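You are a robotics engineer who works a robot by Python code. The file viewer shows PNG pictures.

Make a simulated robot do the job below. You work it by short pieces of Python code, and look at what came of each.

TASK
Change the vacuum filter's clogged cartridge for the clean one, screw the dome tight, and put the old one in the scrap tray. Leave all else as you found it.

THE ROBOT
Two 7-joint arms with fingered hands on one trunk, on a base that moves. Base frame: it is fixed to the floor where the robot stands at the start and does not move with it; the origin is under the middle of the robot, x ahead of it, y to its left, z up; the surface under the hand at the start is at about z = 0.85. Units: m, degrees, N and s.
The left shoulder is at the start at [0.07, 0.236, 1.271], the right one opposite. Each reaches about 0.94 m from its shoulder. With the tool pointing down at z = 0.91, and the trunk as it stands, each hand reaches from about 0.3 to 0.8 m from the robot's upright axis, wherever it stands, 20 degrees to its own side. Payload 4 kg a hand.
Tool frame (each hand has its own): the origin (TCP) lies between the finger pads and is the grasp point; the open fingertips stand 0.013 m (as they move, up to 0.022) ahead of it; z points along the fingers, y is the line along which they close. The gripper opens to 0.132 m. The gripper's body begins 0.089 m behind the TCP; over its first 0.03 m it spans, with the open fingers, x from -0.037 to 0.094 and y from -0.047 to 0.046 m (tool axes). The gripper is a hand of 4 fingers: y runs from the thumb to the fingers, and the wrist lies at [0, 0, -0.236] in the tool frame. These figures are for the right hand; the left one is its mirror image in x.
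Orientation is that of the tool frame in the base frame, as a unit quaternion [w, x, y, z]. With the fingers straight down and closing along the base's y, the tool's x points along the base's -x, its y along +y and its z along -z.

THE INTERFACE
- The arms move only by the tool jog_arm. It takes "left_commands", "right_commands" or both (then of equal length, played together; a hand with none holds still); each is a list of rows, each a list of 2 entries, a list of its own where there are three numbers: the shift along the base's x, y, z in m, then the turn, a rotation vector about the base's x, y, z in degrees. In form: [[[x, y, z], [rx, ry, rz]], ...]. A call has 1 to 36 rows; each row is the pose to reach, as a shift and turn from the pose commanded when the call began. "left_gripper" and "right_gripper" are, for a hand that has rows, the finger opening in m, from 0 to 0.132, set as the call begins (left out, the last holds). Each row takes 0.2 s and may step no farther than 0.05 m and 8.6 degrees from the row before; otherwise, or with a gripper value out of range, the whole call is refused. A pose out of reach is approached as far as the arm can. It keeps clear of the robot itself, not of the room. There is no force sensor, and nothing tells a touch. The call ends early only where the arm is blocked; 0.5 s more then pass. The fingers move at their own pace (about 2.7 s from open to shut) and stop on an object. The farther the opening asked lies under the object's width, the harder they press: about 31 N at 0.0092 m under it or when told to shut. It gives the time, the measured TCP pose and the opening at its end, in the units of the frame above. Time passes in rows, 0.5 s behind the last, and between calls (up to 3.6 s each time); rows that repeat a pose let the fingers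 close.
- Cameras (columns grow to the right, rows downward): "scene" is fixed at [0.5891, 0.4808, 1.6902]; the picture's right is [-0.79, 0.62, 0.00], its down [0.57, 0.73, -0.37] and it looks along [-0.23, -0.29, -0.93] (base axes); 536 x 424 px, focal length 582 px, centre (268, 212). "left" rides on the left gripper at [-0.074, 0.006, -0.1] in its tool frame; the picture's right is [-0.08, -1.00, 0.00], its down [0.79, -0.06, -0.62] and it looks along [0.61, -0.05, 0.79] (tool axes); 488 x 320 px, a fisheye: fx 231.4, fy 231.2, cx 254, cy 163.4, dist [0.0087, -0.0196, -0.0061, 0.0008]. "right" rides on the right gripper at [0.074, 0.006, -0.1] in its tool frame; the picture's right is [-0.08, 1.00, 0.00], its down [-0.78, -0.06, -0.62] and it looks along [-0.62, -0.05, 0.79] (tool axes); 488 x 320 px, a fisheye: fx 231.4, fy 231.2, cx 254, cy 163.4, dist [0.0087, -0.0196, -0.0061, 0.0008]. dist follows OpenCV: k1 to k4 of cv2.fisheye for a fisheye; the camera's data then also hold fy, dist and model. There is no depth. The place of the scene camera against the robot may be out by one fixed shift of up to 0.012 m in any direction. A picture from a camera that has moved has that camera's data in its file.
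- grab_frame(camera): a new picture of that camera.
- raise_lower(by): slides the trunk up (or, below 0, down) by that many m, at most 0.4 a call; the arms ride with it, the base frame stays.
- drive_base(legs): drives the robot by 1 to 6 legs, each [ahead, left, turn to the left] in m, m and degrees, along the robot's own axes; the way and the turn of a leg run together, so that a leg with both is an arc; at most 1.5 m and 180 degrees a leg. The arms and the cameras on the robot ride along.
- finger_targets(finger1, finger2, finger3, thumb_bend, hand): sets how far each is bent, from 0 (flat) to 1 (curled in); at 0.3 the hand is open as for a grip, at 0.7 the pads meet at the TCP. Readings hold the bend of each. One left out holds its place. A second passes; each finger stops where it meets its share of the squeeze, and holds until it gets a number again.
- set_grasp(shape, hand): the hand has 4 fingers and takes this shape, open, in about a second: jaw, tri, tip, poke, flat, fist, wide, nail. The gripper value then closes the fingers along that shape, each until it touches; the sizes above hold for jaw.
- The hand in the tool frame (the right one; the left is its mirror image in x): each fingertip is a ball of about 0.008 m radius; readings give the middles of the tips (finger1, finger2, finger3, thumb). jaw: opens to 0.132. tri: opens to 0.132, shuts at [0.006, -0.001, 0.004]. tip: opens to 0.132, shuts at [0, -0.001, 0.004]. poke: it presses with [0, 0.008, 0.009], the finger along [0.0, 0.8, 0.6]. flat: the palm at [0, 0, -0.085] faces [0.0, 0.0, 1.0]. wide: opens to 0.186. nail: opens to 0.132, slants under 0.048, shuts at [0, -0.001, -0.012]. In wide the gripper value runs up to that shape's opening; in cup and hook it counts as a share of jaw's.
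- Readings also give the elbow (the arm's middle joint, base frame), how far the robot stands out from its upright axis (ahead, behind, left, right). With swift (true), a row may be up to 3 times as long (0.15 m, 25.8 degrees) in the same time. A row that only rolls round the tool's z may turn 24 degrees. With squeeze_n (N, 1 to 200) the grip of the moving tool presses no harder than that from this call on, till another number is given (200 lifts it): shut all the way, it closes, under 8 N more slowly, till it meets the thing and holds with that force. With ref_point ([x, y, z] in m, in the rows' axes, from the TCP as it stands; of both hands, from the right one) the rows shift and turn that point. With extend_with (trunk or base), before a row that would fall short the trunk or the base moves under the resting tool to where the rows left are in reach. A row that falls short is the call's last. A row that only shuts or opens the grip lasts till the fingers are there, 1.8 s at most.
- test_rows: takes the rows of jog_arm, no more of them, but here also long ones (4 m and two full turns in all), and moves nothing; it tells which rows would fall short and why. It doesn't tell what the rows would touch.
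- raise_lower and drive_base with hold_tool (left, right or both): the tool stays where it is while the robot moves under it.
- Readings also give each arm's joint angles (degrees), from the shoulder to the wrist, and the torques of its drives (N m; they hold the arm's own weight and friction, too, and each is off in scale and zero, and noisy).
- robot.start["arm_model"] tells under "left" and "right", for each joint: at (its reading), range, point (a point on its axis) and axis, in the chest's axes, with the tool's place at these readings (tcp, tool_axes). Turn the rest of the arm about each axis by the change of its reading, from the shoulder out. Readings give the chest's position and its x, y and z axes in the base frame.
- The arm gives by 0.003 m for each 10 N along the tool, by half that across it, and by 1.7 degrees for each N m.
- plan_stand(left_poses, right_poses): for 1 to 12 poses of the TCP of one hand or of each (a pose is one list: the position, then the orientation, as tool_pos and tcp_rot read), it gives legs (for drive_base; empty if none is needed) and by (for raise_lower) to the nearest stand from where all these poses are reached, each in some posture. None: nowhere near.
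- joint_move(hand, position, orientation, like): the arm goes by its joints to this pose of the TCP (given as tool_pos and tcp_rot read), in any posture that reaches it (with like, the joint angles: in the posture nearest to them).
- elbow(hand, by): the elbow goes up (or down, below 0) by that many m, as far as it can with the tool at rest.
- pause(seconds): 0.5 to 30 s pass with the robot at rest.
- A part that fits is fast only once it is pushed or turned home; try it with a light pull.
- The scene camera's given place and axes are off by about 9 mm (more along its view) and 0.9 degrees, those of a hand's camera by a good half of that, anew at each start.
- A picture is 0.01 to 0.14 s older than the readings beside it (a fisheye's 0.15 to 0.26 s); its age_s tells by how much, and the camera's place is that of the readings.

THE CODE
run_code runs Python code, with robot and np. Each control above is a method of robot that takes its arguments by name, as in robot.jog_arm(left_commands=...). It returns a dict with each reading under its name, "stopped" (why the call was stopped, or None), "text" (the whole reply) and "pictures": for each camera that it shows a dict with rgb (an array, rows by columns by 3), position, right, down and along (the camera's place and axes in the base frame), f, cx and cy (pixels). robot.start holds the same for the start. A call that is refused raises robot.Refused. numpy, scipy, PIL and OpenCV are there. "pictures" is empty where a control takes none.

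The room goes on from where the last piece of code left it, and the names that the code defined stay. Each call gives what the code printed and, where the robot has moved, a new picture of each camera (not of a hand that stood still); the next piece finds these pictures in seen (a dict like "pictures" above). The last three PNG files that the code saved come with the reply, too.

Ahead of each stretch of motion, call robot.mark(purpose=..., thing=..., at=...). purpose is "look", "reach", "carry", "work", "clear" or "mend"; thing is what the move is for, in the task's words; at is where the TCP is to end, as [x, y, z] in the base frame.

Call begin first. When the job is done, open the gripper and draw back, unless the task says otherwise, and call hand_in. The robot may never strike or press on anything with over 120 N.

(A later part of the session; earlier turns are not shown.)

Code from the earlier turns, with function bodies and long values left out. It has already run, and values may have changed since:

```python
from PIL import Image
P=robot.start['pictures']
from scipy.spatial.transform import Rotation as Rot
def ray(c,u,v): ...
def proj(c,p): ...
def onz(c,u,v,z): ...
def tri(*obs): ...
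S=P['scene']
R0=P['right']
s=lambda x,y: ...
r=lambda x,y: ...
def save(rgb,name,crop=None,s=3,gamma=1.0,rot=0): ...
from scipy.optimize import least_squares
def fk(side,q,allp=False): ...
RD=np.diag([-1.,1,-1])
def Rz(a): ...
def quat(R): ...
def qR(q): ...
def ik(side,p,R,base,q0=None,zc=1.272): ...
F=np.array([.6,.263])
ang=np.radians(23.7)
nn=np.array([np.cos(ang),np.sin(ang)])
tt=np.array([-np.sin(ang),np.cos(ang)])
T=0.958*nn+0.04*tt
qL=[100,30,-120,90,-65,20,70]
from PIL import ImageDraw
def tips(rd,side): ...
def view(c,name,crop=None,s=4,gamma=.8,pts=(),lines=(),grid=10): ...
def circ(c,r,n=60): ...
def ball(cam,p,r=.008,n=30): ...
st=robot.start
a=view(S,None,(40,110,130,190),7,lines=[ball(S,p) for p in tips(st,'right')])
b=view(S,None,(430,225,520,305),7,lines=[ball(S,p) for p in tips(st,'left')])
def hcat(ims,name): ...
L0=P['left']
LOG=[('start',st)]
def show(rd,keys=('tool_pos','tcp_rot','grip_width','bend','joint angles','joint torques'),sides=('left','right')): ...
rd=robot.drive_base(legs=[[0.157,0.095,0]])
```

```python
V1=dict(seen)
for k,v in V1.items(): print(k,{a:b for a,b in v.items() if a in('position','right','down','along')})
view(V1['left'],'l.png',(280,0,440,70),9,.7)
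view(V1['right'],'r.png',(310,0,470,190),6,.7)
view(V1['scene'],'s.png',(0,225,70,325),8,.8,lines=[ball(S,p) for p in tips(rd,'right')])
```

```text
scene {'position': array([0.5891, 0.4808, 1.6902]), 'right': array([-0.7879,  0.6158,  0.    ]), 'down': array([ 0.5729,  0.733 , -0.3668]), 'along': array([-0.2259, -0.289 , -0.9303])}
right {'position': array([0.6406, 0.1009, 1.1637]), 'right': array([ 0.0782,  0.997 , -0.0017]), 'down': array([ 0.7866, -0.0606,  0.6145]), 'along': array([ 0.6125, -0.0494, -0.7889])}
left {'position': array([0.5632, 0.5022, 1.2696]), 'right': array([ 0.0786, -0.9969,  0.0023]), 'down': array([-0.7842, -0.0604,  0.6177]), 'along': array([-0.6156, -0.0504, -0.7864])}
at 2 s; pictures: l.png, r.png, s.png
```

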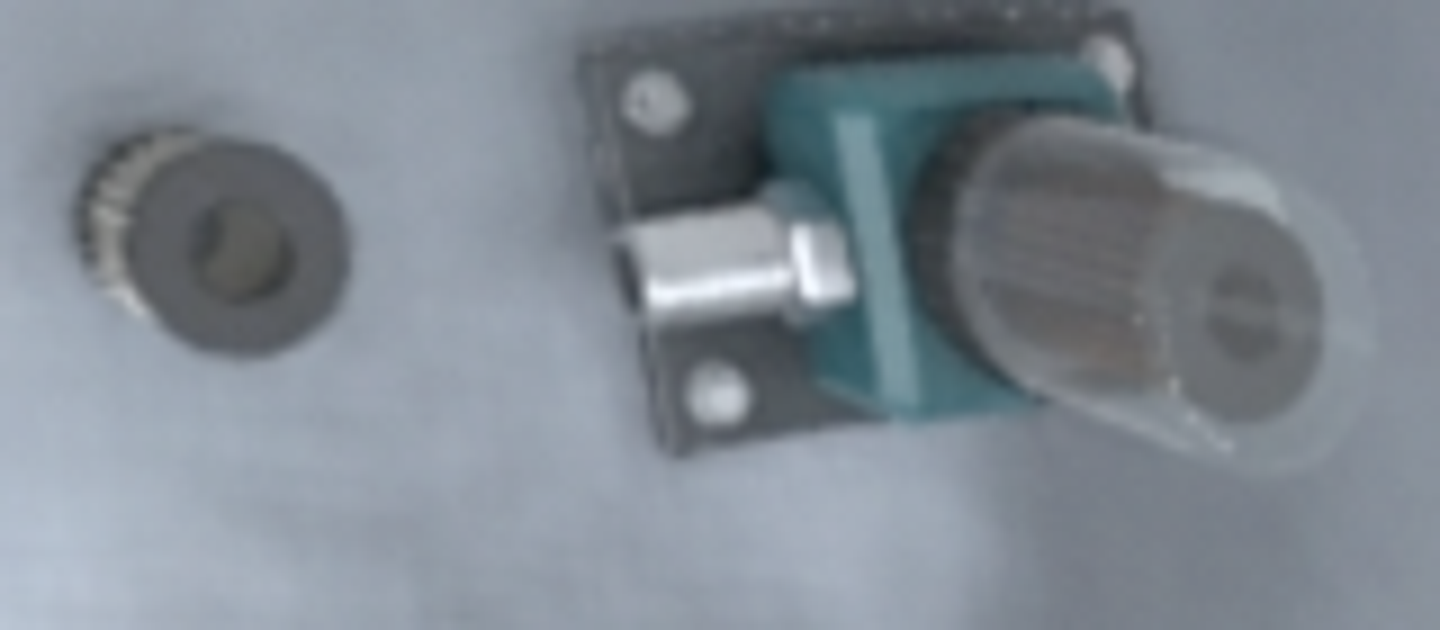

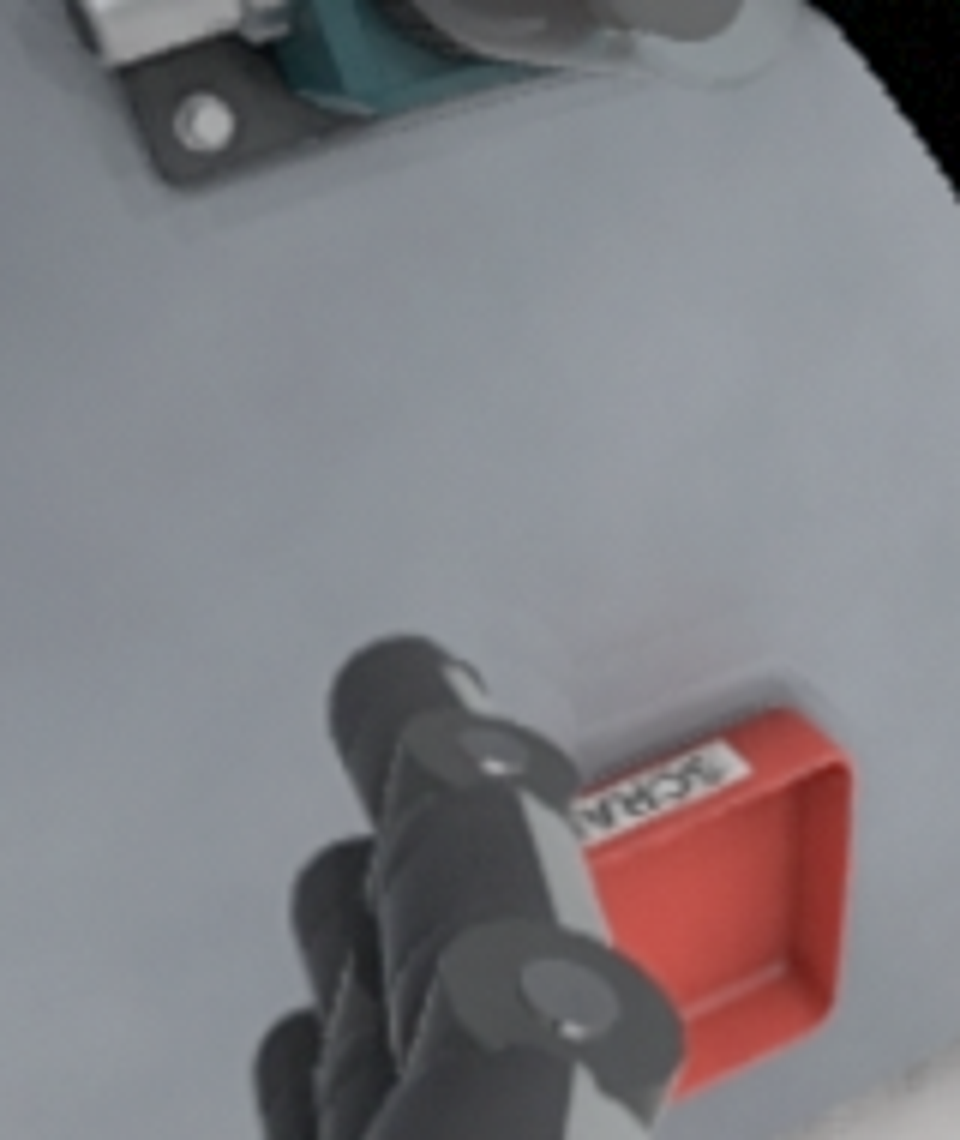

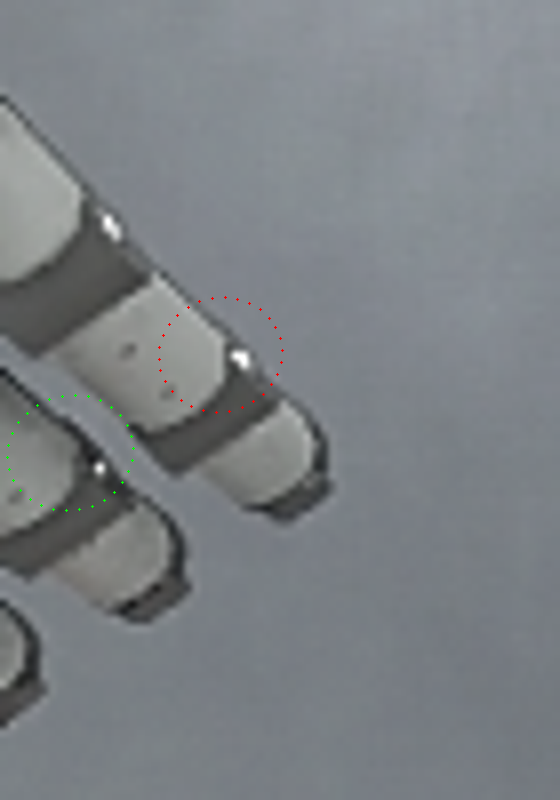

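```python
VIEWS={'S':('scene',S),'R0':('right',R0),'L0':('left',L0),'R1':('right',V1['right']),'L1':('left',V1['left'])}
OBS=[];KN=[]
def ob(v,crop,s,sig=.5,**kw):
    for n,(x,y) in kw.items(): OBS.append((v,n,crop[0]+x/s-.5,crop[1]+y/s-.5,sig))
def kn(v,crop,s,p,x,y,sig=1.5): KN.append((v,np.array(p),crop[0]+x/s-.5,crop[1]+y/s-.5,sig))
ob('S',(115,265),9,b1=(356,165),b2=(958,492),b3=(754,852),b4=(141,507),old=(431,342))
ob('S',(100,250),5,new=(828,692))
ob('R0',(370,50),9,b1=(135,326),b2=(612,148),old=(789,694))
ob('L1',(280,0),9,b3=(657,101),b2=(719,393),b4=(1108,65),old=(1240,312),new=(240,248))
ob('R1',(310,0),6,b4=(207,123))
ob('R1',(310,0),6,1.,tnl=(846,765),tfl=(828,1018))
ob('R0',(340,30),5,1.,tnl=(568,765),tfl=(540,903))
ob('S',(0,0),2,1.,tc=(1011,734));ob('L0',(0,0),3,1.,tc=(443,264));ob('L1',(0,0),1,1.5,tc=(195,151))
t0=tips(st,'right');t1=tips(rd,'right')
for p,xy in zip(t0,[(432,255),(322,325),(210,400)]): kn('S',(40,110),7,p,*xy)
for p,xy in zip(t1,[(278,465),(135,565)]): kn('S',(0,225),8,p,*xy)
for p,xy in zip(t0,[(1108,118),(1080,248),(1050,360),(165,300)]): kn('R0',(100,90),4,p,*xy,2.5)
for p,xy in zip(tips(st,'left'),[(180,108),(207,237),(237,347),(1122,292)]): kn('L0',(80,90),4,p,*xy,2.5)
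def corr(c,d,e=None):
    A=np.array([c['right'],c['down'],c['along']],float).T
    U,_,Vt=np.linalg.svd(A);A=U@Vt
    if e is not None: d=d+e
    B=A@Rot.from_rotvec(d[3:]).as_matrix();o=dict(c)
    o.update(position=np.array(c['position'])+A@d[:3],right=B[:,0],down=B[:,1],along=B[:,2]);return o
CAL={k:np.zeros(6) for k in('scene','left','right')};PT={};VE={}
def BA(verbose=True):
    global CAL,PT,VE
    names=sorted({o[1] for o in OBS});vs=[v for v in VIEWS if VIEWS[v][0]!='scene'];cams=['scene','left','right']
    p0=[]
    for n in names:
        o=[(corr(VIEWS[v][1],CAL[VIEWS[v][0]]),u,w) for v,m,u,w,_ in OBS if m==n]
        p0.append(PT[n] if n in PT else (tri(*o)[0] if len(o)>1 else onz(*o[0],.87)))
    x0=np.r_[np.concatenate([CAL[c] for c in cams]),np.zeros(6*len(vs)),np.ravel(p0)]
    def un(x):
        cal={c:x[6*i:6*i+6] for i,c in enumerate(cams)};ve={v:x[18+6*i:24+6*i] for i,v in enumerate(vs)}
        return cal,ve,dict(zip(names,x[18+6*len(vs):].reshape(-1,3)))
    def f(x):
        cal,ve,pt=un(x);C={v:corr(c,cal[k],ve.get(v)) for v,(k,c) in VIEWS.items()};r=[]
        for v,n,u,w,sg in OBS: r+=list((proj(C[v],pt[n])-[u,w])/sg)
        for v,p,u,w,sg in KN: r+=list((proj(C[v],p)-[u,w])/sg)
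        r+=list(cal['scene']/[.008,.008,.01,.01,.01,.01])
        for c in('left','right'): r+=list(cal[c]/[.003,.003,.004,.006,.006,.006])
        for v in vs: r+=list(ve[v]/[.0006,.0006,.0006,.0015,.0015,.0015])
        bz=[pt[b][2] for b in('b1','b2','b3','b4')];r+=list((np.array(bz)-np.mean(bz))/.0003)
        return np.array(r)
    so=least_squares(f,x0,x_scale=1e-3,loss='soft_l1',f_scale=2);CAL,VE,PT=un(so.x)
    cov=np.linalg.pinv(so.jac.T@so.jac);sd=np.sqrt(np.diag(cov))[18+6*len(vs):].reshape(-1,3)
    if verbose:
        for c in cams: print(c,(CAL[c][:3]*1000).round(1),np.degrees(CAL[c][3:]).round(2))
        for n,s_ in zip(names,sd): print(n,PT[n].round(4),(s_*1000).round(1))
        r=so.fun[:2*(len(OBS)+len(KN))].reshape(-1,2);print('rms',np.sqrt((r**2).mean()).round(2))
        for o,e in zip(OBS+KN,r):
            if np.abs(e).max()>2: print('  big',o[0],o[1],(e*o[4]).round(1))
        print('bolt centre',np.mean([PT[b] for b in('b1','b2','b3','b4')],0).round(4))
def cam(v): k,c=VIEWS[v];return corr(c,CAL[k],VE.get(v))
BA()
```

```text
scene [ -6.9 -12.2  -6.1] [-0.02  0.18  0.65]
left [ 4.5 -1.5 -8.3] [-0.    0.37  0.11]
right [ 1.7 -4.7 -9. ] [ 0.04 -0.05 -0.03]
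b1 [0.5849 0.1935 0.8622] [1.2 1.2 2.5]
b2 [0.5404 0.2982 0.8622] [1.2 1.3 2.5]
b3 [0.599  0.3234 0.8622] [1.3 1.3 2.5]
b4 [0.6435 0.2183 0.8622] [1.2 1.2 2.5]
new [0.5525 0.4163 0.9195] [1.3 2.1 9. ]
old [0.5916 0.2575 0.9733] [0.9 1.1 1.9]
tc [0.265  0.602  0.8502] [4.5 3.8 9.4]
tfl [0.8969 0.4925 0.8859] [12.7 16.7 12.1]
tnl [0.7985 0.4556 0.8784] [ 6.7 11.3  9.4]
rms 0.36
bolt centre [0.5919 0.2584 0.8622]
at 2 s; pictures: none, as the robot has not moved
```

```python
F=np.array([.5918,.258])
Ls=[circ([*F,.9733],.0185),circ([*F,.980],.0265),circ([*F,.916],.029),circ([*F,.900],.029)]
a=view(cam('R0'),None,(400,70,480,155),8,.7,lines=Ls)
b=view(cam('L1'),None,(365,0,445,65),8,.7,lines=Ls)
c=view(cam('S'),None,(130,275,200,345),8,.7,lines=Ls)
hcat([a,b,c],'s.png')
def ease(n):
    t=np.arange(1,n+1)/n; return 0.5*t+0.5*(3*t**2-2*t**3)
def rows_to(dp,rv,n=None,vmax=.035,wmax=7):
    dp=np.array(dp,float);rv=np.array(rv,float)
    n=n or max(2,int(np.ceil(1.25*max(np.linalg.norm(dp)/vmax,np.linalg.norm(rv)/wmax))))
    return [[(dp*e).tolist(),(rv*e).tolist()] for e in ease(n)]
CMD={'right':np.array(rd['right_tool_pos']),'left':np.array(rd['left_tool_pos'])}
tg=np.array([*F,1.04]);rows=rows_to(tg-CMD['right'],[0,0,-60]);print(len(rows))
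print(robot.test_rows(right_commands=rows+[[(tg-CMD['right']-[0,0,.09]).tolist(),[0,0,-60]]])['text'])
print(ik('right',[*F,.95],Rz(-60)@RD,(.15,.098,0.2)))
```

```text
11
every row is in reach
right fingertips at the last pose, as now bent (base frame): [[0.643, 0.313, 0.946], [0.655, 0.293, 0.946], [0.666, 0.273, 0.946], [0.526, 0.219, 0.947]]
(array([ 108.,  -17., -113.,   80.,  -64.,   22.,  159.]), np.float64(0.0), np.float64(0.0))
at 2 s; pictures: scene, s.png
```

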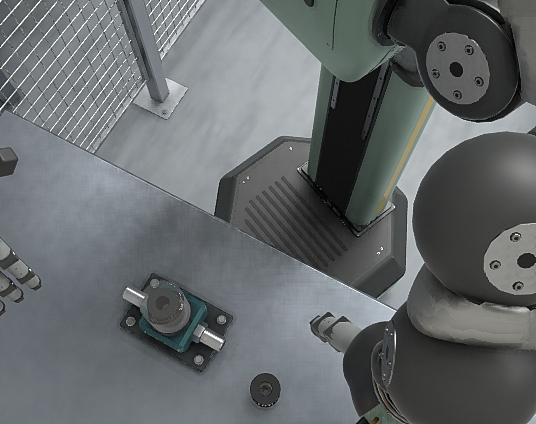

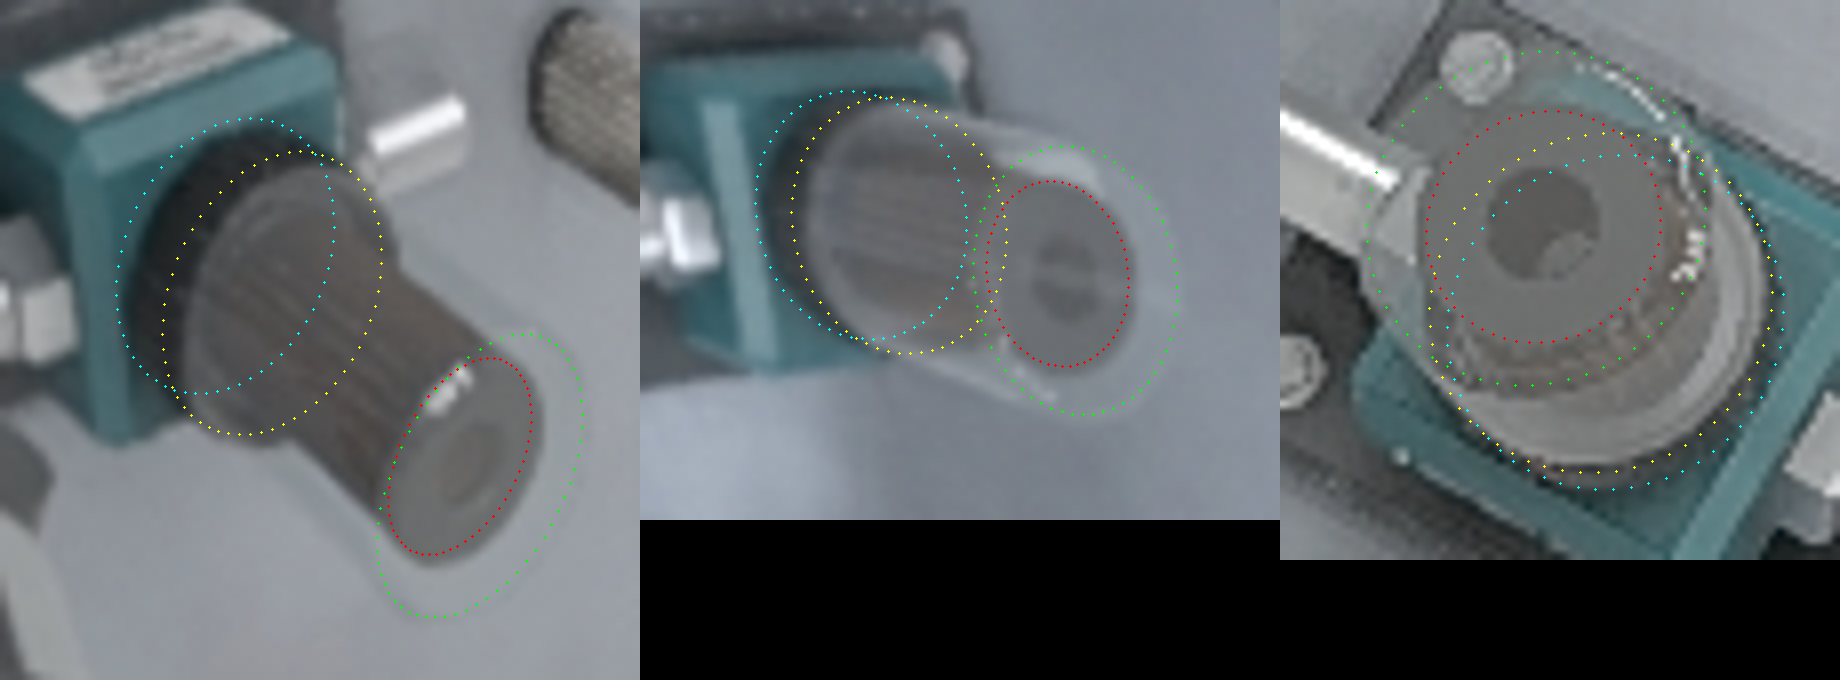

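```python
robot.mark(purpose='reach',thing='dome',at=[*F,.95])
rd=robot.jog_arm(right_commands=rows,right_gripper=0.095)
CMD['right']=tg.copy();YAW={'right':-60.,'left':0.}
show(rd,sides=('right',));LOG.append(('hover',rd));print(rd['right_fingertips'],rd['right_elbow'])
```

```text
t 5.2 stopped None base [0.1479, 0.0979, 0.2] chest [0.1559, 0.0995, 1.2696]
right tool_pos=[0.5913, 0.2575, 1.0406] tcp_rot=[-0.002, 0.497, 0.868, -0.003] grip_width=0.0923 bend=[0.42, 0.42, 0.42, 0.43] joint angles=[114.3, -14.1, -102.6, 81.3, -75.1, 26.2, 155.9] joint torques=[13.13, 4.52, 7.35, -5.66, 0.25, -0.54, -0.24]
[[0.0234, 0.0551, 0.0064], [0.0002, 0.0555, 0.0062], [-0.0235, 0.0548, 0.0063], [-0.0001, -0.057, 0.0028]] [0.5259, -0.0243, 1.4028]
at 5 s; pictures: scene, right
```

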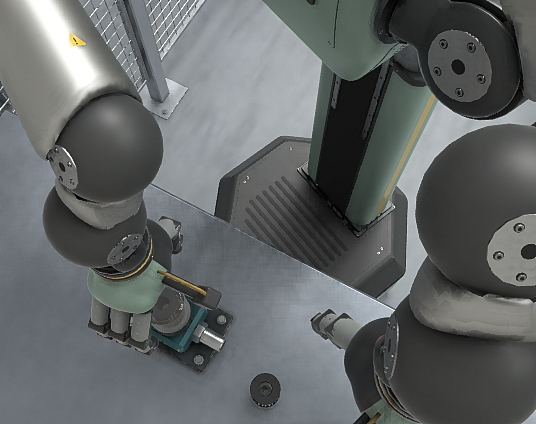

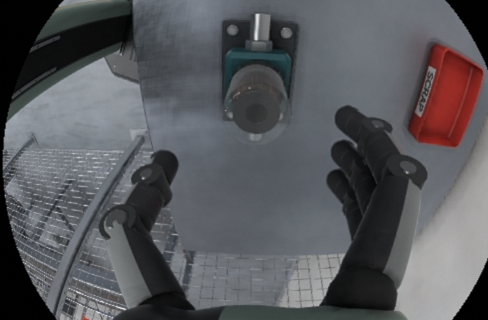

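```python
VIEWS['R2']=('right',seen['right'])
g=robot.grab_frame(camera='left');VIEWS['L2']=('left',g['pictures']['left'])
view(cam('R2'),'r.png',(205,5,315,155),8,.7,pts=[PT[k] for k in('b1','b2','b3','b4','old')])
view(cam('R2'),'r2.png',(395,30,488,160),8,.7,pts=[PT[k] for k in('tnl','tfl')])
view(cam('L2'),'l.png',(280,0,488,120),6,.7,lines=[ball(cam('L2'),p) for p in tips(rd,'right')])
```

```text
at 5 s; pictures: r.png, r2.png, l.png
```

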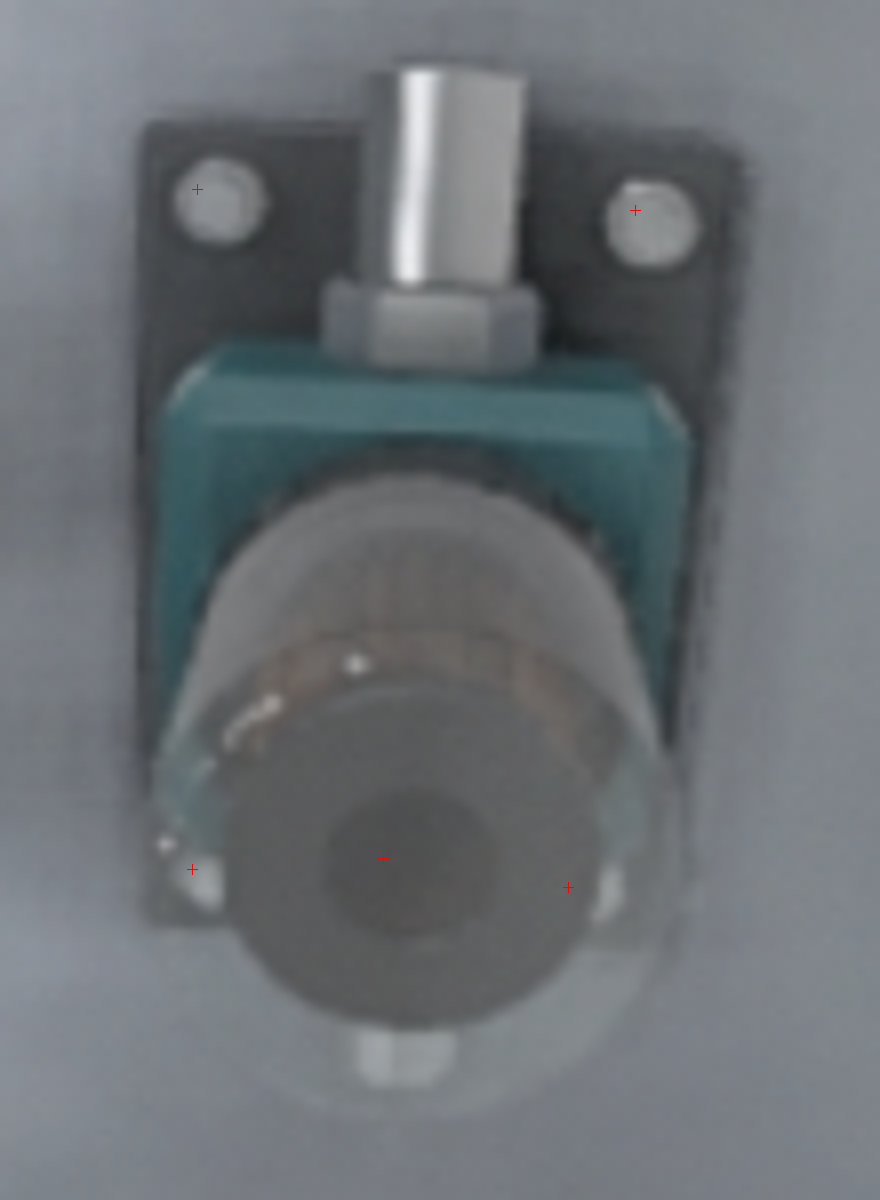

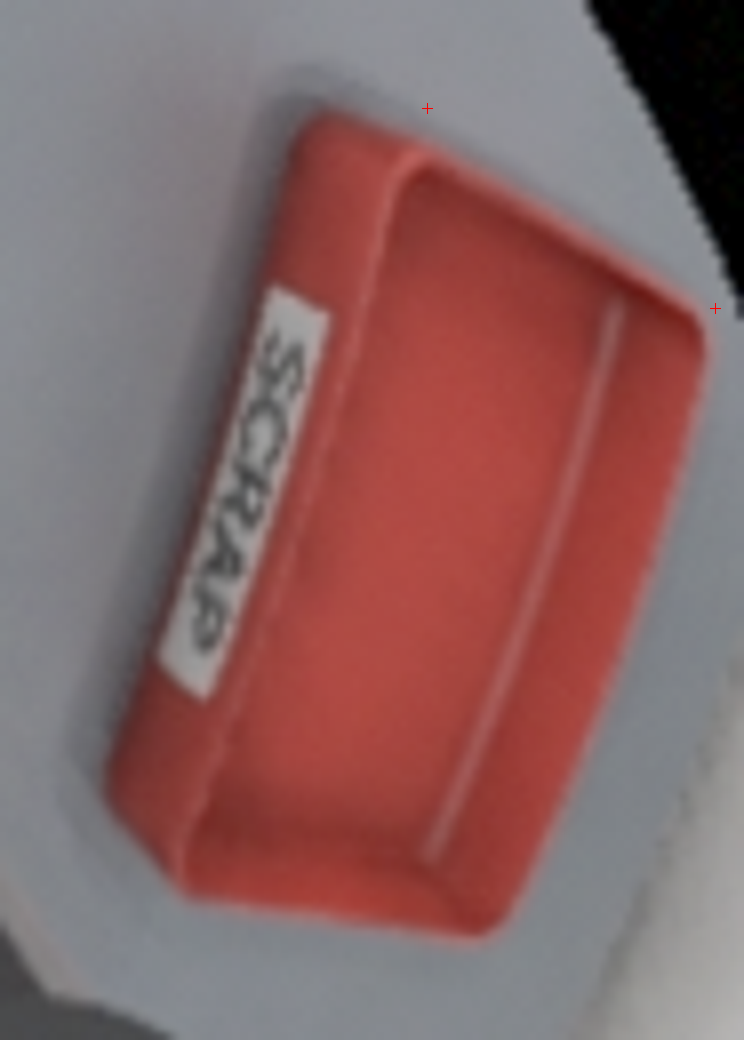

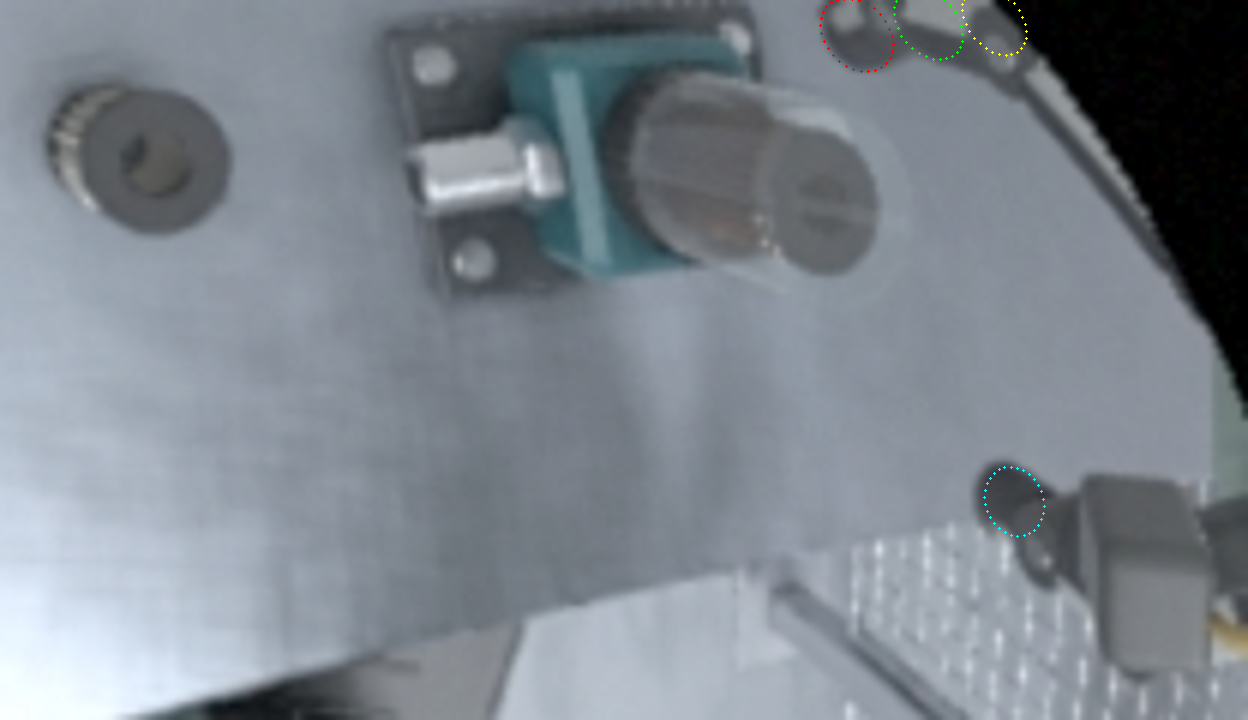

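```python
ob('R2',(205,5),8,b2=(220,201),b3=(652,224),old=(412,859))
ob('R2',(395,30),8,1.,tnl=(408,158),tfl=(703,325),tnr=(183,888),tfr=(497,935))
ob('L2',(280,0),6,b3=(434,66),b2=(474,260),old=(823,201),new=(156,161))
t2=tips(rd,'right')
kn('L2',(280,0),6,t2[3],1008,497,1.);kn('L2',(280,0),6,t2[0],855,32,1.5)
VIEWS['S2']=('scene',seen['scene'])
BA()
a=view(cam('R2'),'r.png',(130,90,400,220),5,lines=[ball(cam('R2'),p) for p in t2])
view(cam('S2'),'s.png',(70,200,200,365),6,lines=[ball(cam('S2'),p) for p in t2])
print(np.array(rd['right_tool_pos']),Rot.from_matrix(qR(rd['right_tcp_rot'])@(Rz(-60)@RD).T).as_rotvec(degrees=True))
```

```text
scene [ -7.4 -10.2  -5.8] [0.1  0.2  0.77]
left [ 4.5 -1.5 -8.3] [0.06 0.39 0.21]
right [  0.8  -4.  -10.6] [ 0.15 -0.35 -0.07]
b1 [0.585  0.1927 0.8605] [1.  1.  1.8]
b2 [0.5407 0.2977 0.8605] [1.  1.  1.8]
b3 [0.5995 0.3227 0.8605] [0.9 0.9 1.9]
b4 [0.6435 0.2172 0.8605] [1.  1.  1.8]
new [0.553  0.4159 0.9171] [1.1 1.8 8. ]
old [0.592  0.2574 0.9726] [0.7 0.9 1.5]
tc [0.2656 0.6023 0.8487] [4.2 3.3 9. ]
tfl [0.8941 0.4859 0.8866] [4.7 4.1 4.5]
tfr [1.0944 0.3486 0.7959] [2.1 3.5 3.2]
tnl [0.7922 0.4415 0.8859] [3.1 2.9 4. ]
tnr [0.7608 0.3109 0.9676] [1.2 1.5 1.3]
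rms 0.42
bolt centre [0.5922 0.2576 0.8605]
[0.5913 0.2575 1.0406] [-0.18308601  0.37028477  0.41076381]
at 5 s; pictures: r.png, s.png
```

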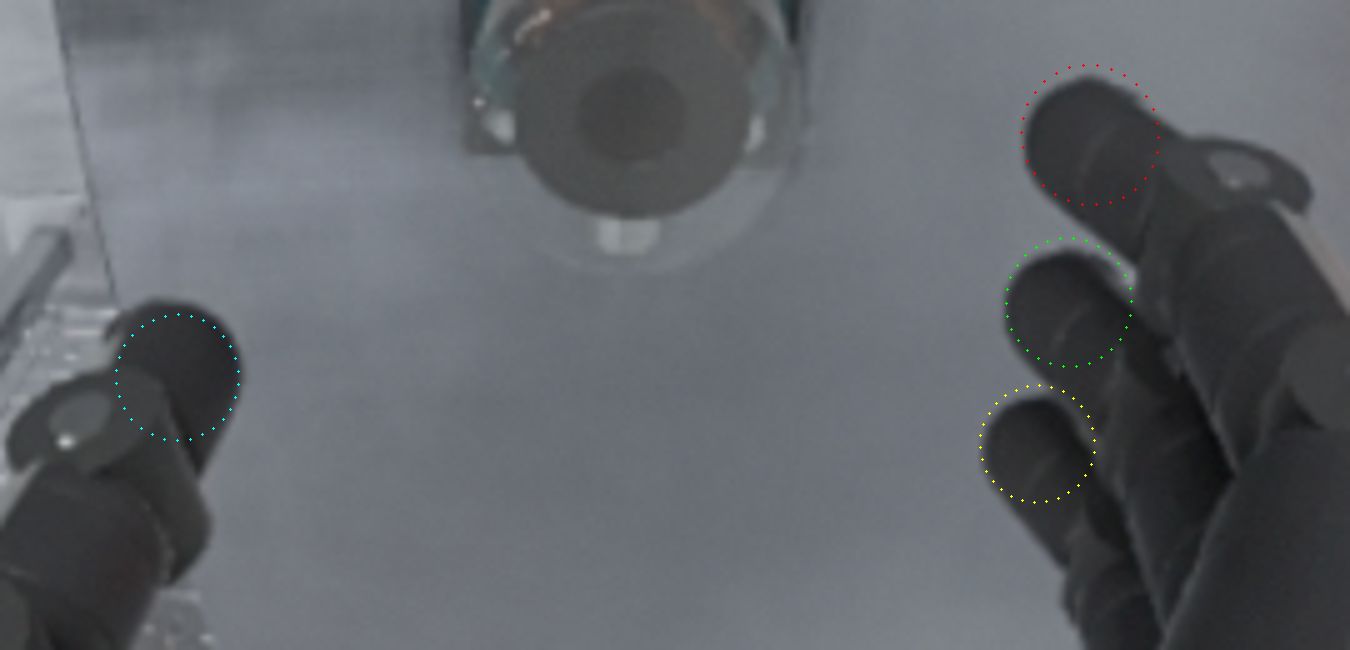

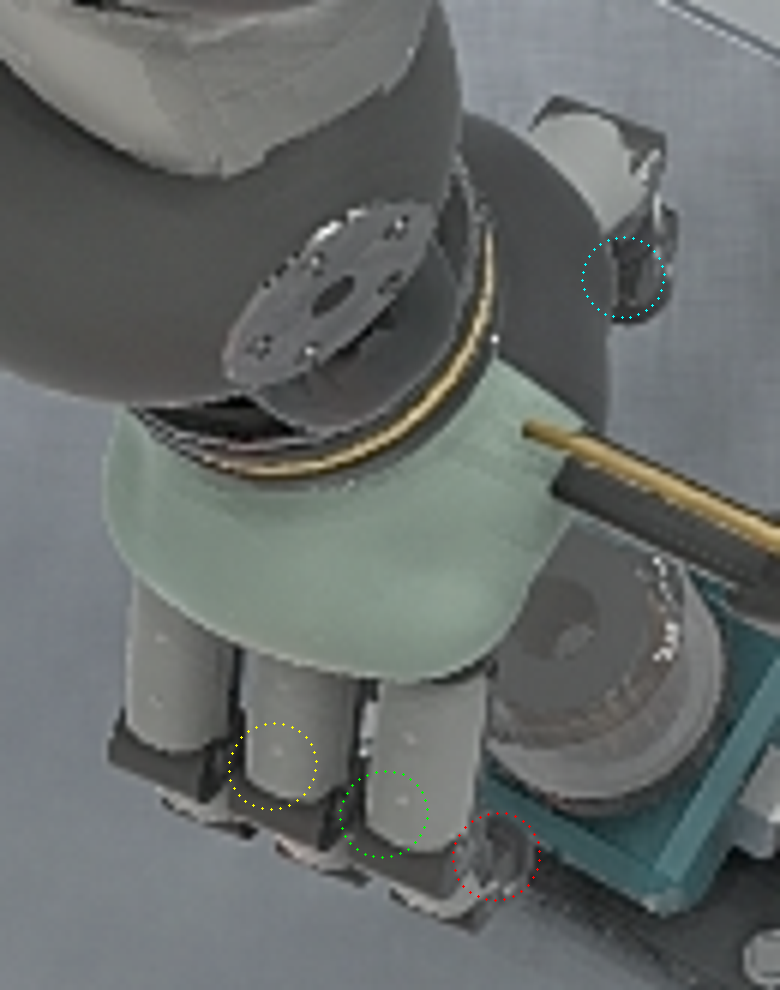

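```python
F=np.array([.5922,.2575])
def go(side,p=None,dyaw=0,grip=None,n=None,vmax=.035,wmax=7,hold=0,**kw):
    global rd
    dp=np.zeros(3) if p is None else np.array(p)-CMD[side]
    rows=rows_to(dp,[0,0,dyaw],n,vmax,wmax);rows+=[rows[-1]]*hold
    a={side+'_commands':rows}
    if grip is not None:a[side+'_gripper']=grip
    rd=robot.jog_arm(**a,**kw);CMD[side]=CMD[side]+dp;YAW[side]+=dyaw
    show(rd,sides=(side,));print('cmd',CMD[side].round(4),YAW[side],'err',err(rd,side));LOG.append((side,rd));return rd
def err(rd,side):
    return ((np.array(rd[side+'_tool_pos'])-CMD[side])*1000).round(1),Rot.from_matrix(qR(rd[side+'_tcp_rot'])@(Rz(YAW[side])@RD).T).as_rotvec(degrees=True).round(2)
go('right',[*F,.950],-10,vmax=.025)
VIEWS['R3']=('right',rd['pictures']['right'])
Ls=[circ([*F,.9726],.0195),circ([*F,.980],.027),circ([*F,.920],.028)]
view(cam('R3'),'r.png',(130,30,400,280),4,lines=Ls+[ball(cam('R3'),p) for p in tips(rd,'right')],pts=[PT[k] for k in('b1','b2','b3','b4','old')])
```

```text
t 6.7 stopped None base [0.1479, 0.0979, 0.2] chest [0.1545, 0.0997, 1.2708]
right tool_pos=[0.5923, 0.254, 0.9512] tcp_rot=[-0.001, 0.572, 0.82, -0.001] grip_width=0.0923 bend=[0.42, 0.42, 0.42, 0.43] joint angles=[104.5, -14.8, -107.6, 81.3, -70.8, 17.0, 166.7] joint torques=[13.62, 3.2, 7.65, -3.3, 0.3, -0.62, -0.09]
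cmd [0.5922 0.2575 0.95  ] -70.0 err (array([ 0.1, -3.5,  1.2]), array([-0.03,  0.16,  0.2 ]))
Traceback (most recent call last):
  File "code14", line 14, in <module>
    VIEWS['R3']=('right',rd['pictures']['right'])
                         ~~~~~~~~~~~~~~^^^^^^^^^
KeyError: 'right'
at 7 s; pictures: scene, right
```

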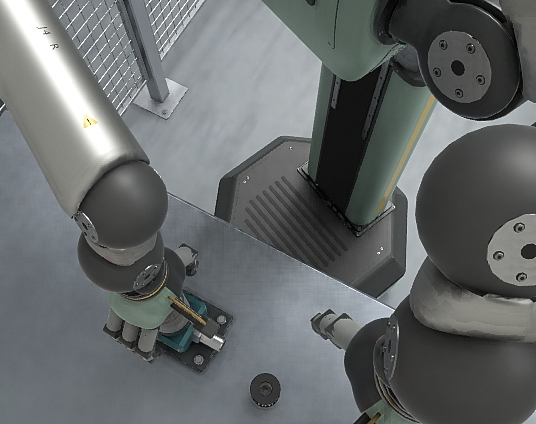

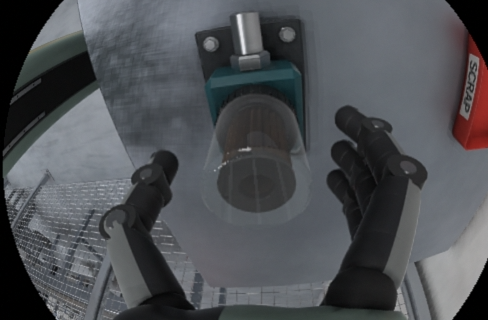

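```python
g=robot.grab_frame(camera='right');print(g.keys());print(g['text'])
VIEWS['R3']=('right',g['pictures']['right'])
print(seen['right']['position'],g['pictures']['right']['position'])
Ls=[circ([*F,.9726],.0195),circ([*F,.980],.027),circ([*F,.920],.028)]
view(cam('R3'),'r.png',(130,0,400,250),5,lines=Ls,pts=[PT[k] for k in('b1','b2','b3','b4','old')])
```

```text
dict_keys(['stopped', 'text', 'taken', 'pictures'])
taken
[0.5726 0.3256 1.0516] [0.5726 0.3256 1.0516]
at 7 s; pictures: r.png
```

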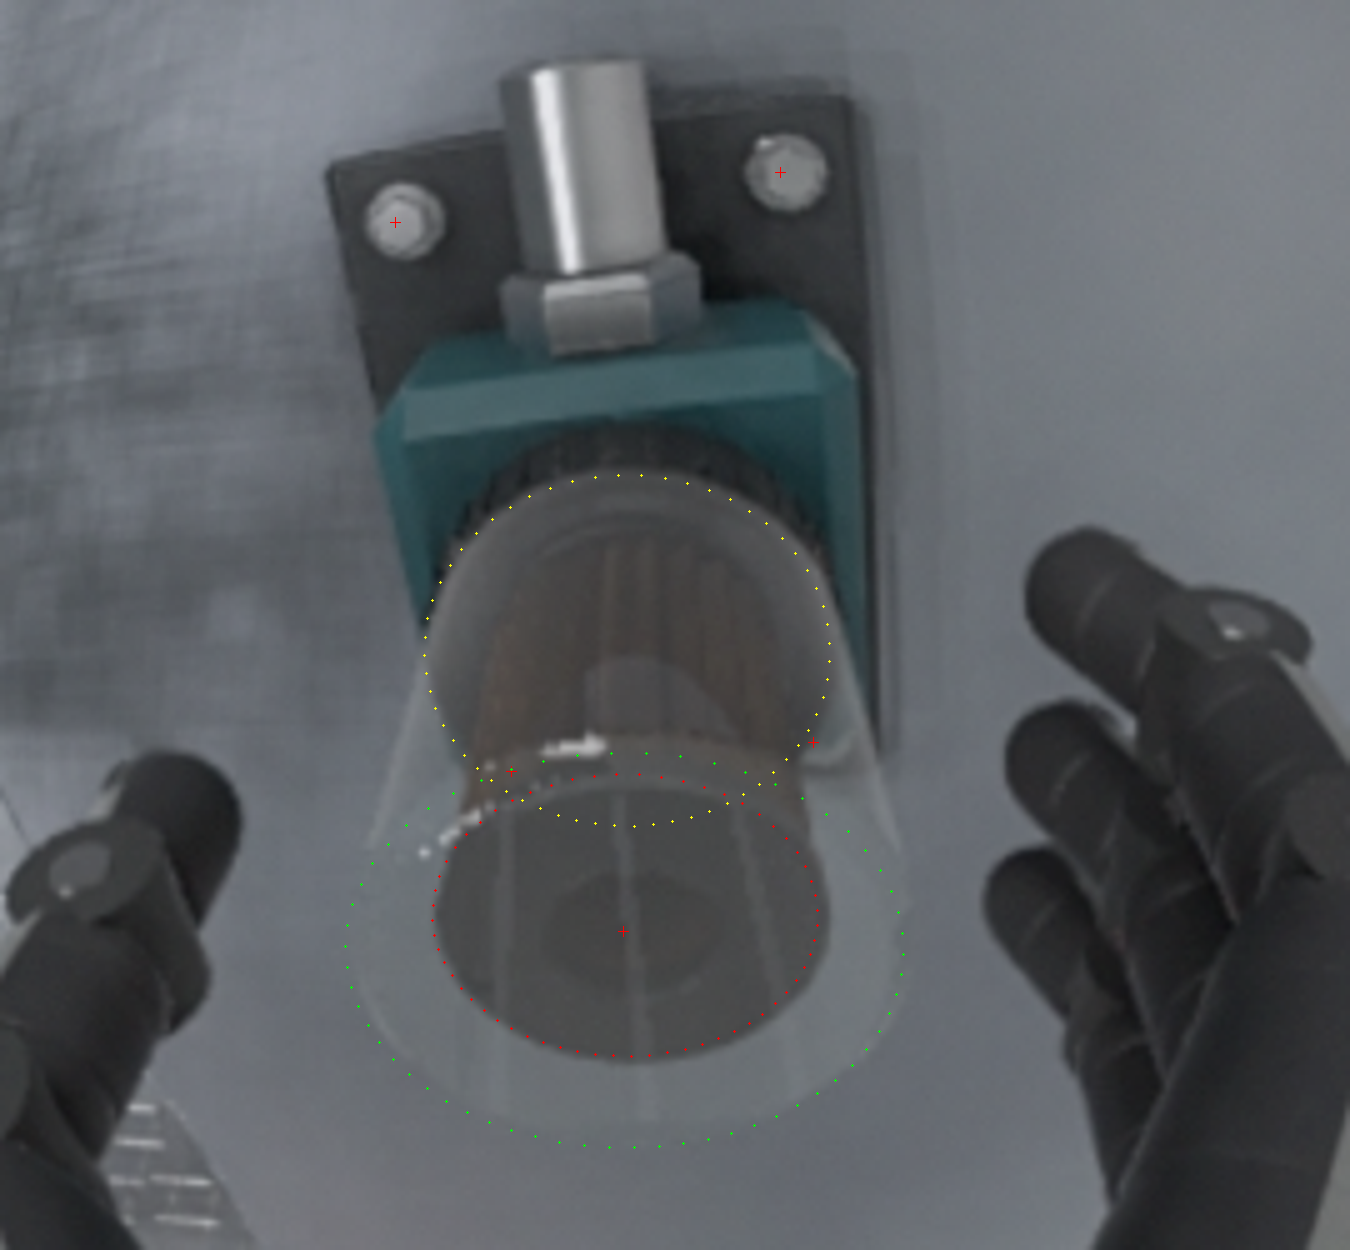

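```python
ob('R3',(130,0),5,b2=(403,220),b3=(787,172))
# centre of the old cartridge's top from its outline
def fitcirc(c,uvs,z=None,r=None,x0=None):
    def un(x):
        zz=z if z is not None else x[2]; rr=r if r is not None else x[-1]; return zz,rr
    def f(x):
        zz,rr=un(x);return [np.linalg.norm(onz(c,u,v,zz)[:2]-x[:2])-rr for u,v in uvs]
    p=np.mean([onz(c,u,v,z or .95)[:2] for u,v in uvs],0)
    x0=list(p)+([] if z is not None else [.95])+([] if r is not None else [.02])
    so=least_squares(f,x0,x_scale=1e-3);zz,rr=un(so.x);return np.r_[so.x[:2],zz].round(4),round(rr,4),np.abs(so.fun).max().round(4)
def px(crop,s,L): return [(crop[0]+x/s-.5,crop[1]+y/s-.5) for x,y in L]
c3,r3,e=fitcirc(cam('R3'),px((130,0),5,[(435,915),(831,920),(635,1065),(625,787),(490,1018),(780,1018),(480,830),(780,832)]),z=PT['old'][2]);print(c3,r3,e)
u,v=proj(cam('R3'),c3);OBS.append(('R3','old',u,v,.6))
BA();print({k:(v[:3]*1000).round(1) for k,v in VE.items()})
```

```text
[0.5933 0.2565 0.9726] 0.0199 0.0005
scene [ -7.2 -11.   -5.3] [0.01 0.17 0.84]
left [ 4.7 -1.3 -8.5] [0.16 0.34 0.23]
right [  0.3  -4.3 -10. ] [ 0.09 -0.24  0.  ]
b1 [0.5855 0.1929 0.8608] [0.9 1.  1.7]
b2 [0.5414 0.2979 0.8608] [0.9 0.9 1.7]
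b3 [0.6    0.3226 0.8607] [0.8 0.8 1.7]
b4 [0.644  0.2172 0.8607] [0.9 1.  1.7]
new [0.5536 0.4159 0.9172] [1.  1.7 7.9]
old [0.5923 0.2574 0.9731] [0.7 0.9 1.4]
tc [0.2665 0.6024 0.8488] [4.1 3.2 8.9]
tfl [0.894  0.4855 0.8877] [4.6 4.  4.3]
tfr [1.0857 0.3482 0.8031] [1.9 3.3 3. ]
tnl [0.7922 0.4411 0.8869] [3.1 2.9 3.8]
tnr [0.7685 0.31   0.9613] [1.2 1.5 1.3]
rms 0.44
bolt centre [0.5927 0.2577 0.8608]
{'R0': array([ 0.4, -0.2, -0.1]), 'L0': array([ 0. , -0. , -0.2]), 'R1': array([0.2, 0.1, 0.2]), 'L1': array([-0.1, -0.2,  0.1]), 'R2': array([-0.2,  0.1, -0.4]), 'L2': array([ 0.3,  0.2, -0. ]), 'R3': array([-0.4, -0.2,  0.2])}
at 7 s; pictures: none, as the robot has not moved
```

```python
def fkw(rd,side):
    p,R=fk(side,rd[side+'_joint angles']);A=np.array(rd['chest axes']).T
    return np.array(rd['chest position'])+A@p
for n,r_ in LOG: print(n,r_['right_tool_pos'],fkw(r_,'right').round(4),r_['chest position'],np.array(r_['chest axes'])[2])
print(rd['text'])
```

```text
start [0.5612, -0.0016, 1.0626] [ 0.5596 -0.0042  1.0668] [0.004, 0.0018, 1.272] [0.0029 0.0015 1.    ]
drive [0.7139, 0.0968, 1.0633] [0.7103 0.0946 1.0651] [0.156, 0.0995, 1.2704] [0.0035 0.0018 1.    ]
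hover [0.5913, 0.2575, 1.0406] [0.5893 0.2554 1.0409] [0.1559, 0.0995, 1.2696] [0.0026 0.0022 1.    ]
right [0.5923, 0.254, 0.9512] [0.5888 0.2531 0.9541] [0.1545, 0.0997, 1.2708] [0.0027 0.0021 1.    ]
time: 6.7
left_tool_pos: [0.4879, 0.4959, 1.169]
left_tcp_rot: [-0.001, -0.001, 1.0, 0.0]
left_grip_width: 0.1318
left_shape: jaw
left_bend: [0.3, 0.3, 0.3, 0.3]
left_fingertips: [[-0.0231, 0.0741, 0.0044], [-0.0001, 0.0747, 0.0052], [0.023, 0.0736, 0.0048], [-0.0002, -0.0771, 0.0044]]
left_joint angles: [12.5, 134.3, 3.5, 131.3, -69.5, 43.0, -134.2]
left_joint torques: [5.04, 10.23, 5.48, -5.64, -0.03, -0.11, 0.08]
left_elbow: [0.1993, 0.5794, 1.5107]
right_tool_pos: [0.5923, 0.254, 0.9512]
right_tcp_rot: [-0.001, 0.572, 0.82, -0.001]
right_grip_width: 0.0923
right_shape: jaw
right_bend: [0.42, 0.42, 0.42, 0.43]
right_fingertips: [[0.0234, 0.0551, 0.0064], [0.0002, 0.0555, 0.0062], [-0.0235, 0.0548, 0.0063], [-0.0001, -0.057, 0.0028]]
right_joint angles: [104.5, -14.8, -107.6, 81.3, -70.8, 17.0, 166.7]
right_joint torques: [13.62, 3.2, 7.65, -3.3, 0.3, -0.62, -0.09]
right_elbow: [0.5411, -0.0178, 1.3421]
right joints allow a turn about the tool's z of: [10.0, -110.0]
trunk travel left (down, up): [-0.75, 0.19]
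robot x, y, heading: [0.1479, 0.0979, 0.2]
stands out: [0.521, 0.288, 0.57, 0.303]
chest position: [0.1545, 0.0997, 1.2708]
chest axes: [[1.0, 0.0014, -0.0027], [-0.0014, 1.0, -0.0021], [0.0027, 0.0021, 1.0]]
at 7 s; pictures: none, as the robot has not moved
```

```python
for tot in (100,200,330):
    n=int(np.ceil(tot/20));rows=[[[0,.0025,0],[0,0,tot*(i+1)/n]] for i in range(n)]
    try: print(tot,robot.test_rows(right_commands=rows)['text'])
    except robot.Refused as e: print(tot,'ref',e)
print(LOG[2][1]['text'][-500:])
```

```text
100 every row is in reach
right fingertips at the last pose, as now bent (base frame): [[0.544, 0.294, 0.945], [0.563, 0.306, 0.945], [0.583, 0.317, 0.945], [0.62, 0.209, 0.948]]
200 every row is in reach
right fingertips at the last pose, as now bent (base frame): [[0.564, 0.205, 0.945], [0.549, 0.223, 0.945], [0.534, 0.24, 0.945], [0.635, 0.295, 0.948]]
330 every row is in reach
right fingertips at the last pose, as now bent (base frame): [[0.649, 0.271, 0.945], [0.645, 0.249, 0.945], [0.641, 0.226, 0.945], [0.535, 0.268, 0.948]]
0.0028]]
right_joint angles: [114.3, -14.1, -102.6, 81.3, -75.1, 26.2, 155.9]
right_joint torques: [13.13, 4.52, 7.35, -5.66, 0.25, -0.54, -0.24]
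right_elbow: [0.5259, -0.0243, 1.4028]
right joints allow a turn about the tool's z of: [20.0, -120.0]
trunk travel left (down, up): [-0.75, 0.19]
robot x, y, heading: [0.1479, 0.0979, 0.2]
stands out: [0.52, 0.288, 0.57, 0.303]
chest position: [0.1559, 0.0995, 1.2696]
chest axes: [[1.0, 0.0014, -0.0026], [-0.0014, 1.0, -0.0022], [0.0026, 0.0022, 1.0]]
at 7 s; pictures: scene
```

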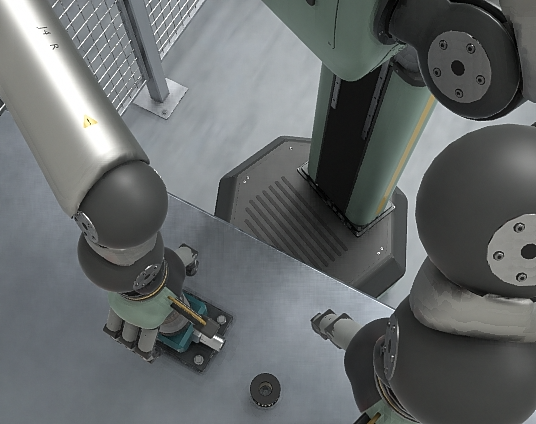

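```python
robot.mark(purpose='reach',thing='dome',at=[.5922,.2575,.95])
go('right',CMD['right']+[0,.0025,0],grip=0.0,n=2,hold=3)
print(rd['right_fingertips'])
```

```text
t 8.1 stopped None base [0.1479, 0.0979, 0.2] chest [0.1544, 0.0997, 1.2707]
right tool_pos=[0.5923, 0.257, 0.9509] tcp_rot=[0.0, 0.572, 0.82, 0.0] grip_width=0.0685 bend=[0.51, 0.51, 0.51, 0.48] joint angles=[104.5, -15.3, -107.6, 80.7, -70.9, 17.1, 166.5] joint torques=[13.31, 2.38, 7.01, -3.34, 0.38, -0.56, -0.03]
cmd [0.5922 0.26   0.95  ] -70.0 err (array([ 0.1, -3. ,  0.9]), array([0. , 0. , 0.2]))
[[0.0228, 0.0394, 0.0048], [0.0003, 0.0403, 0.005], [-0.0225, 0.0406, 0.0044], [0.0003, -0.046, 0.0033]]
at 8 s; pictures: scene, right
```

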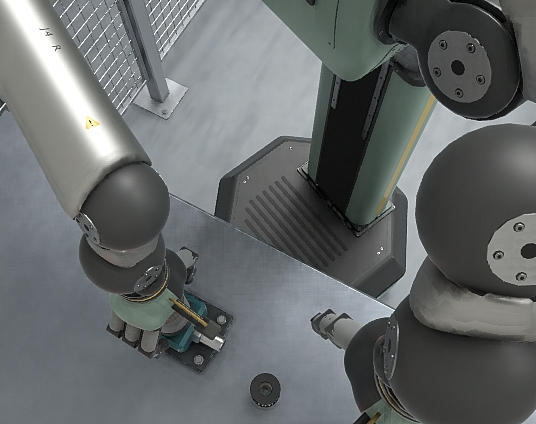

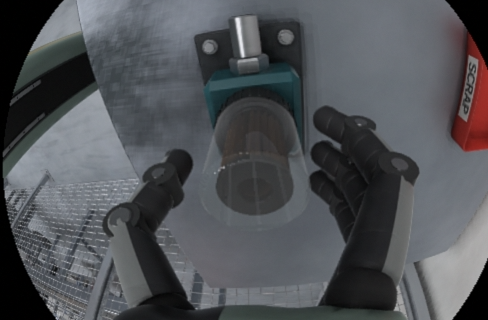

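```python
g=robot.grab_frame(camera='right');c=corr(g['pictures']['right'],CAL['right'])
view(c,'r.png',(110,0,420,280),4,lines=Ls+[ball(c,p) for p in tips(rd,'right')])
print(rd['text'])
```

```text
time: 8.1
left_tool_pos: [0.4878, 0.4959, 1.169]
left_tcp_rot: [-0.001, -0.001, 1.0, 0.0]
left_grip_width: 0.1318
left_shape: jaw
left_bend: [0.3, 0.3, 0.3, 0.3]
left_fingertips: [[-0.0231, 0.0741, 0.0044], [-0.0001, 0.0747, 0.0052], [0.023, 0.0736, 0.0048], [-0.0002, -0.0771, 0.0044]]
left_joint angles: [12.5, 134.3, 3.5, 131.3, -69.5, 43.0, -134.2]
left_joint torques: [5.25, 10.46, 5.39, -5.59, -0.01, -0.15, 0.01]
left_elbow: [0.1993, 0.5794, 1.5107]
right_tool_pos: [0.5923, 0.257, 0.9509]
right_tcp_rot: [0.0, 0.572, 0.82, 0.0]
right_grip_width: 0.0685
right_shape: jaw
right_bend: [0.51, 0.51, 0.51, 0.48]
right_fingertips: [[0.0228, 0.0394, 0.0048], [0.0003, 0.0403, 0.005], [-0.0225, 0.0406, 0.0044], [0.0003, -0.046, 0.0033]]
right_joint angles: [104.5, -15.3, -107.6, 80.7, -70.9, 17.1, 166.5]
right_joint torques: [13.31, 2.38, 7.01, -3.34, 0.38, -0.56, -0.03]
right_elbow: [0.538, -0.0164, 1.3425]
right joints allow a turn about the tool's z of: [10.0, -100.0]
trunk travel left (down, up): [-0.75, 0.19]
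robot x, y, heading: [0.1479, 0.0979, 0.2]
stands out: [0.517, 0.288, 0.57, 0.304]
chest position: [0.1544, 0.0997, 1.2707]
chest axes: [[1.0, 0.0014, -0.0026], [-0.0014, 1.0, -0.0021], [0.0026, 0.0022, 1.0]]
at 9 s; pictures: r.png
```

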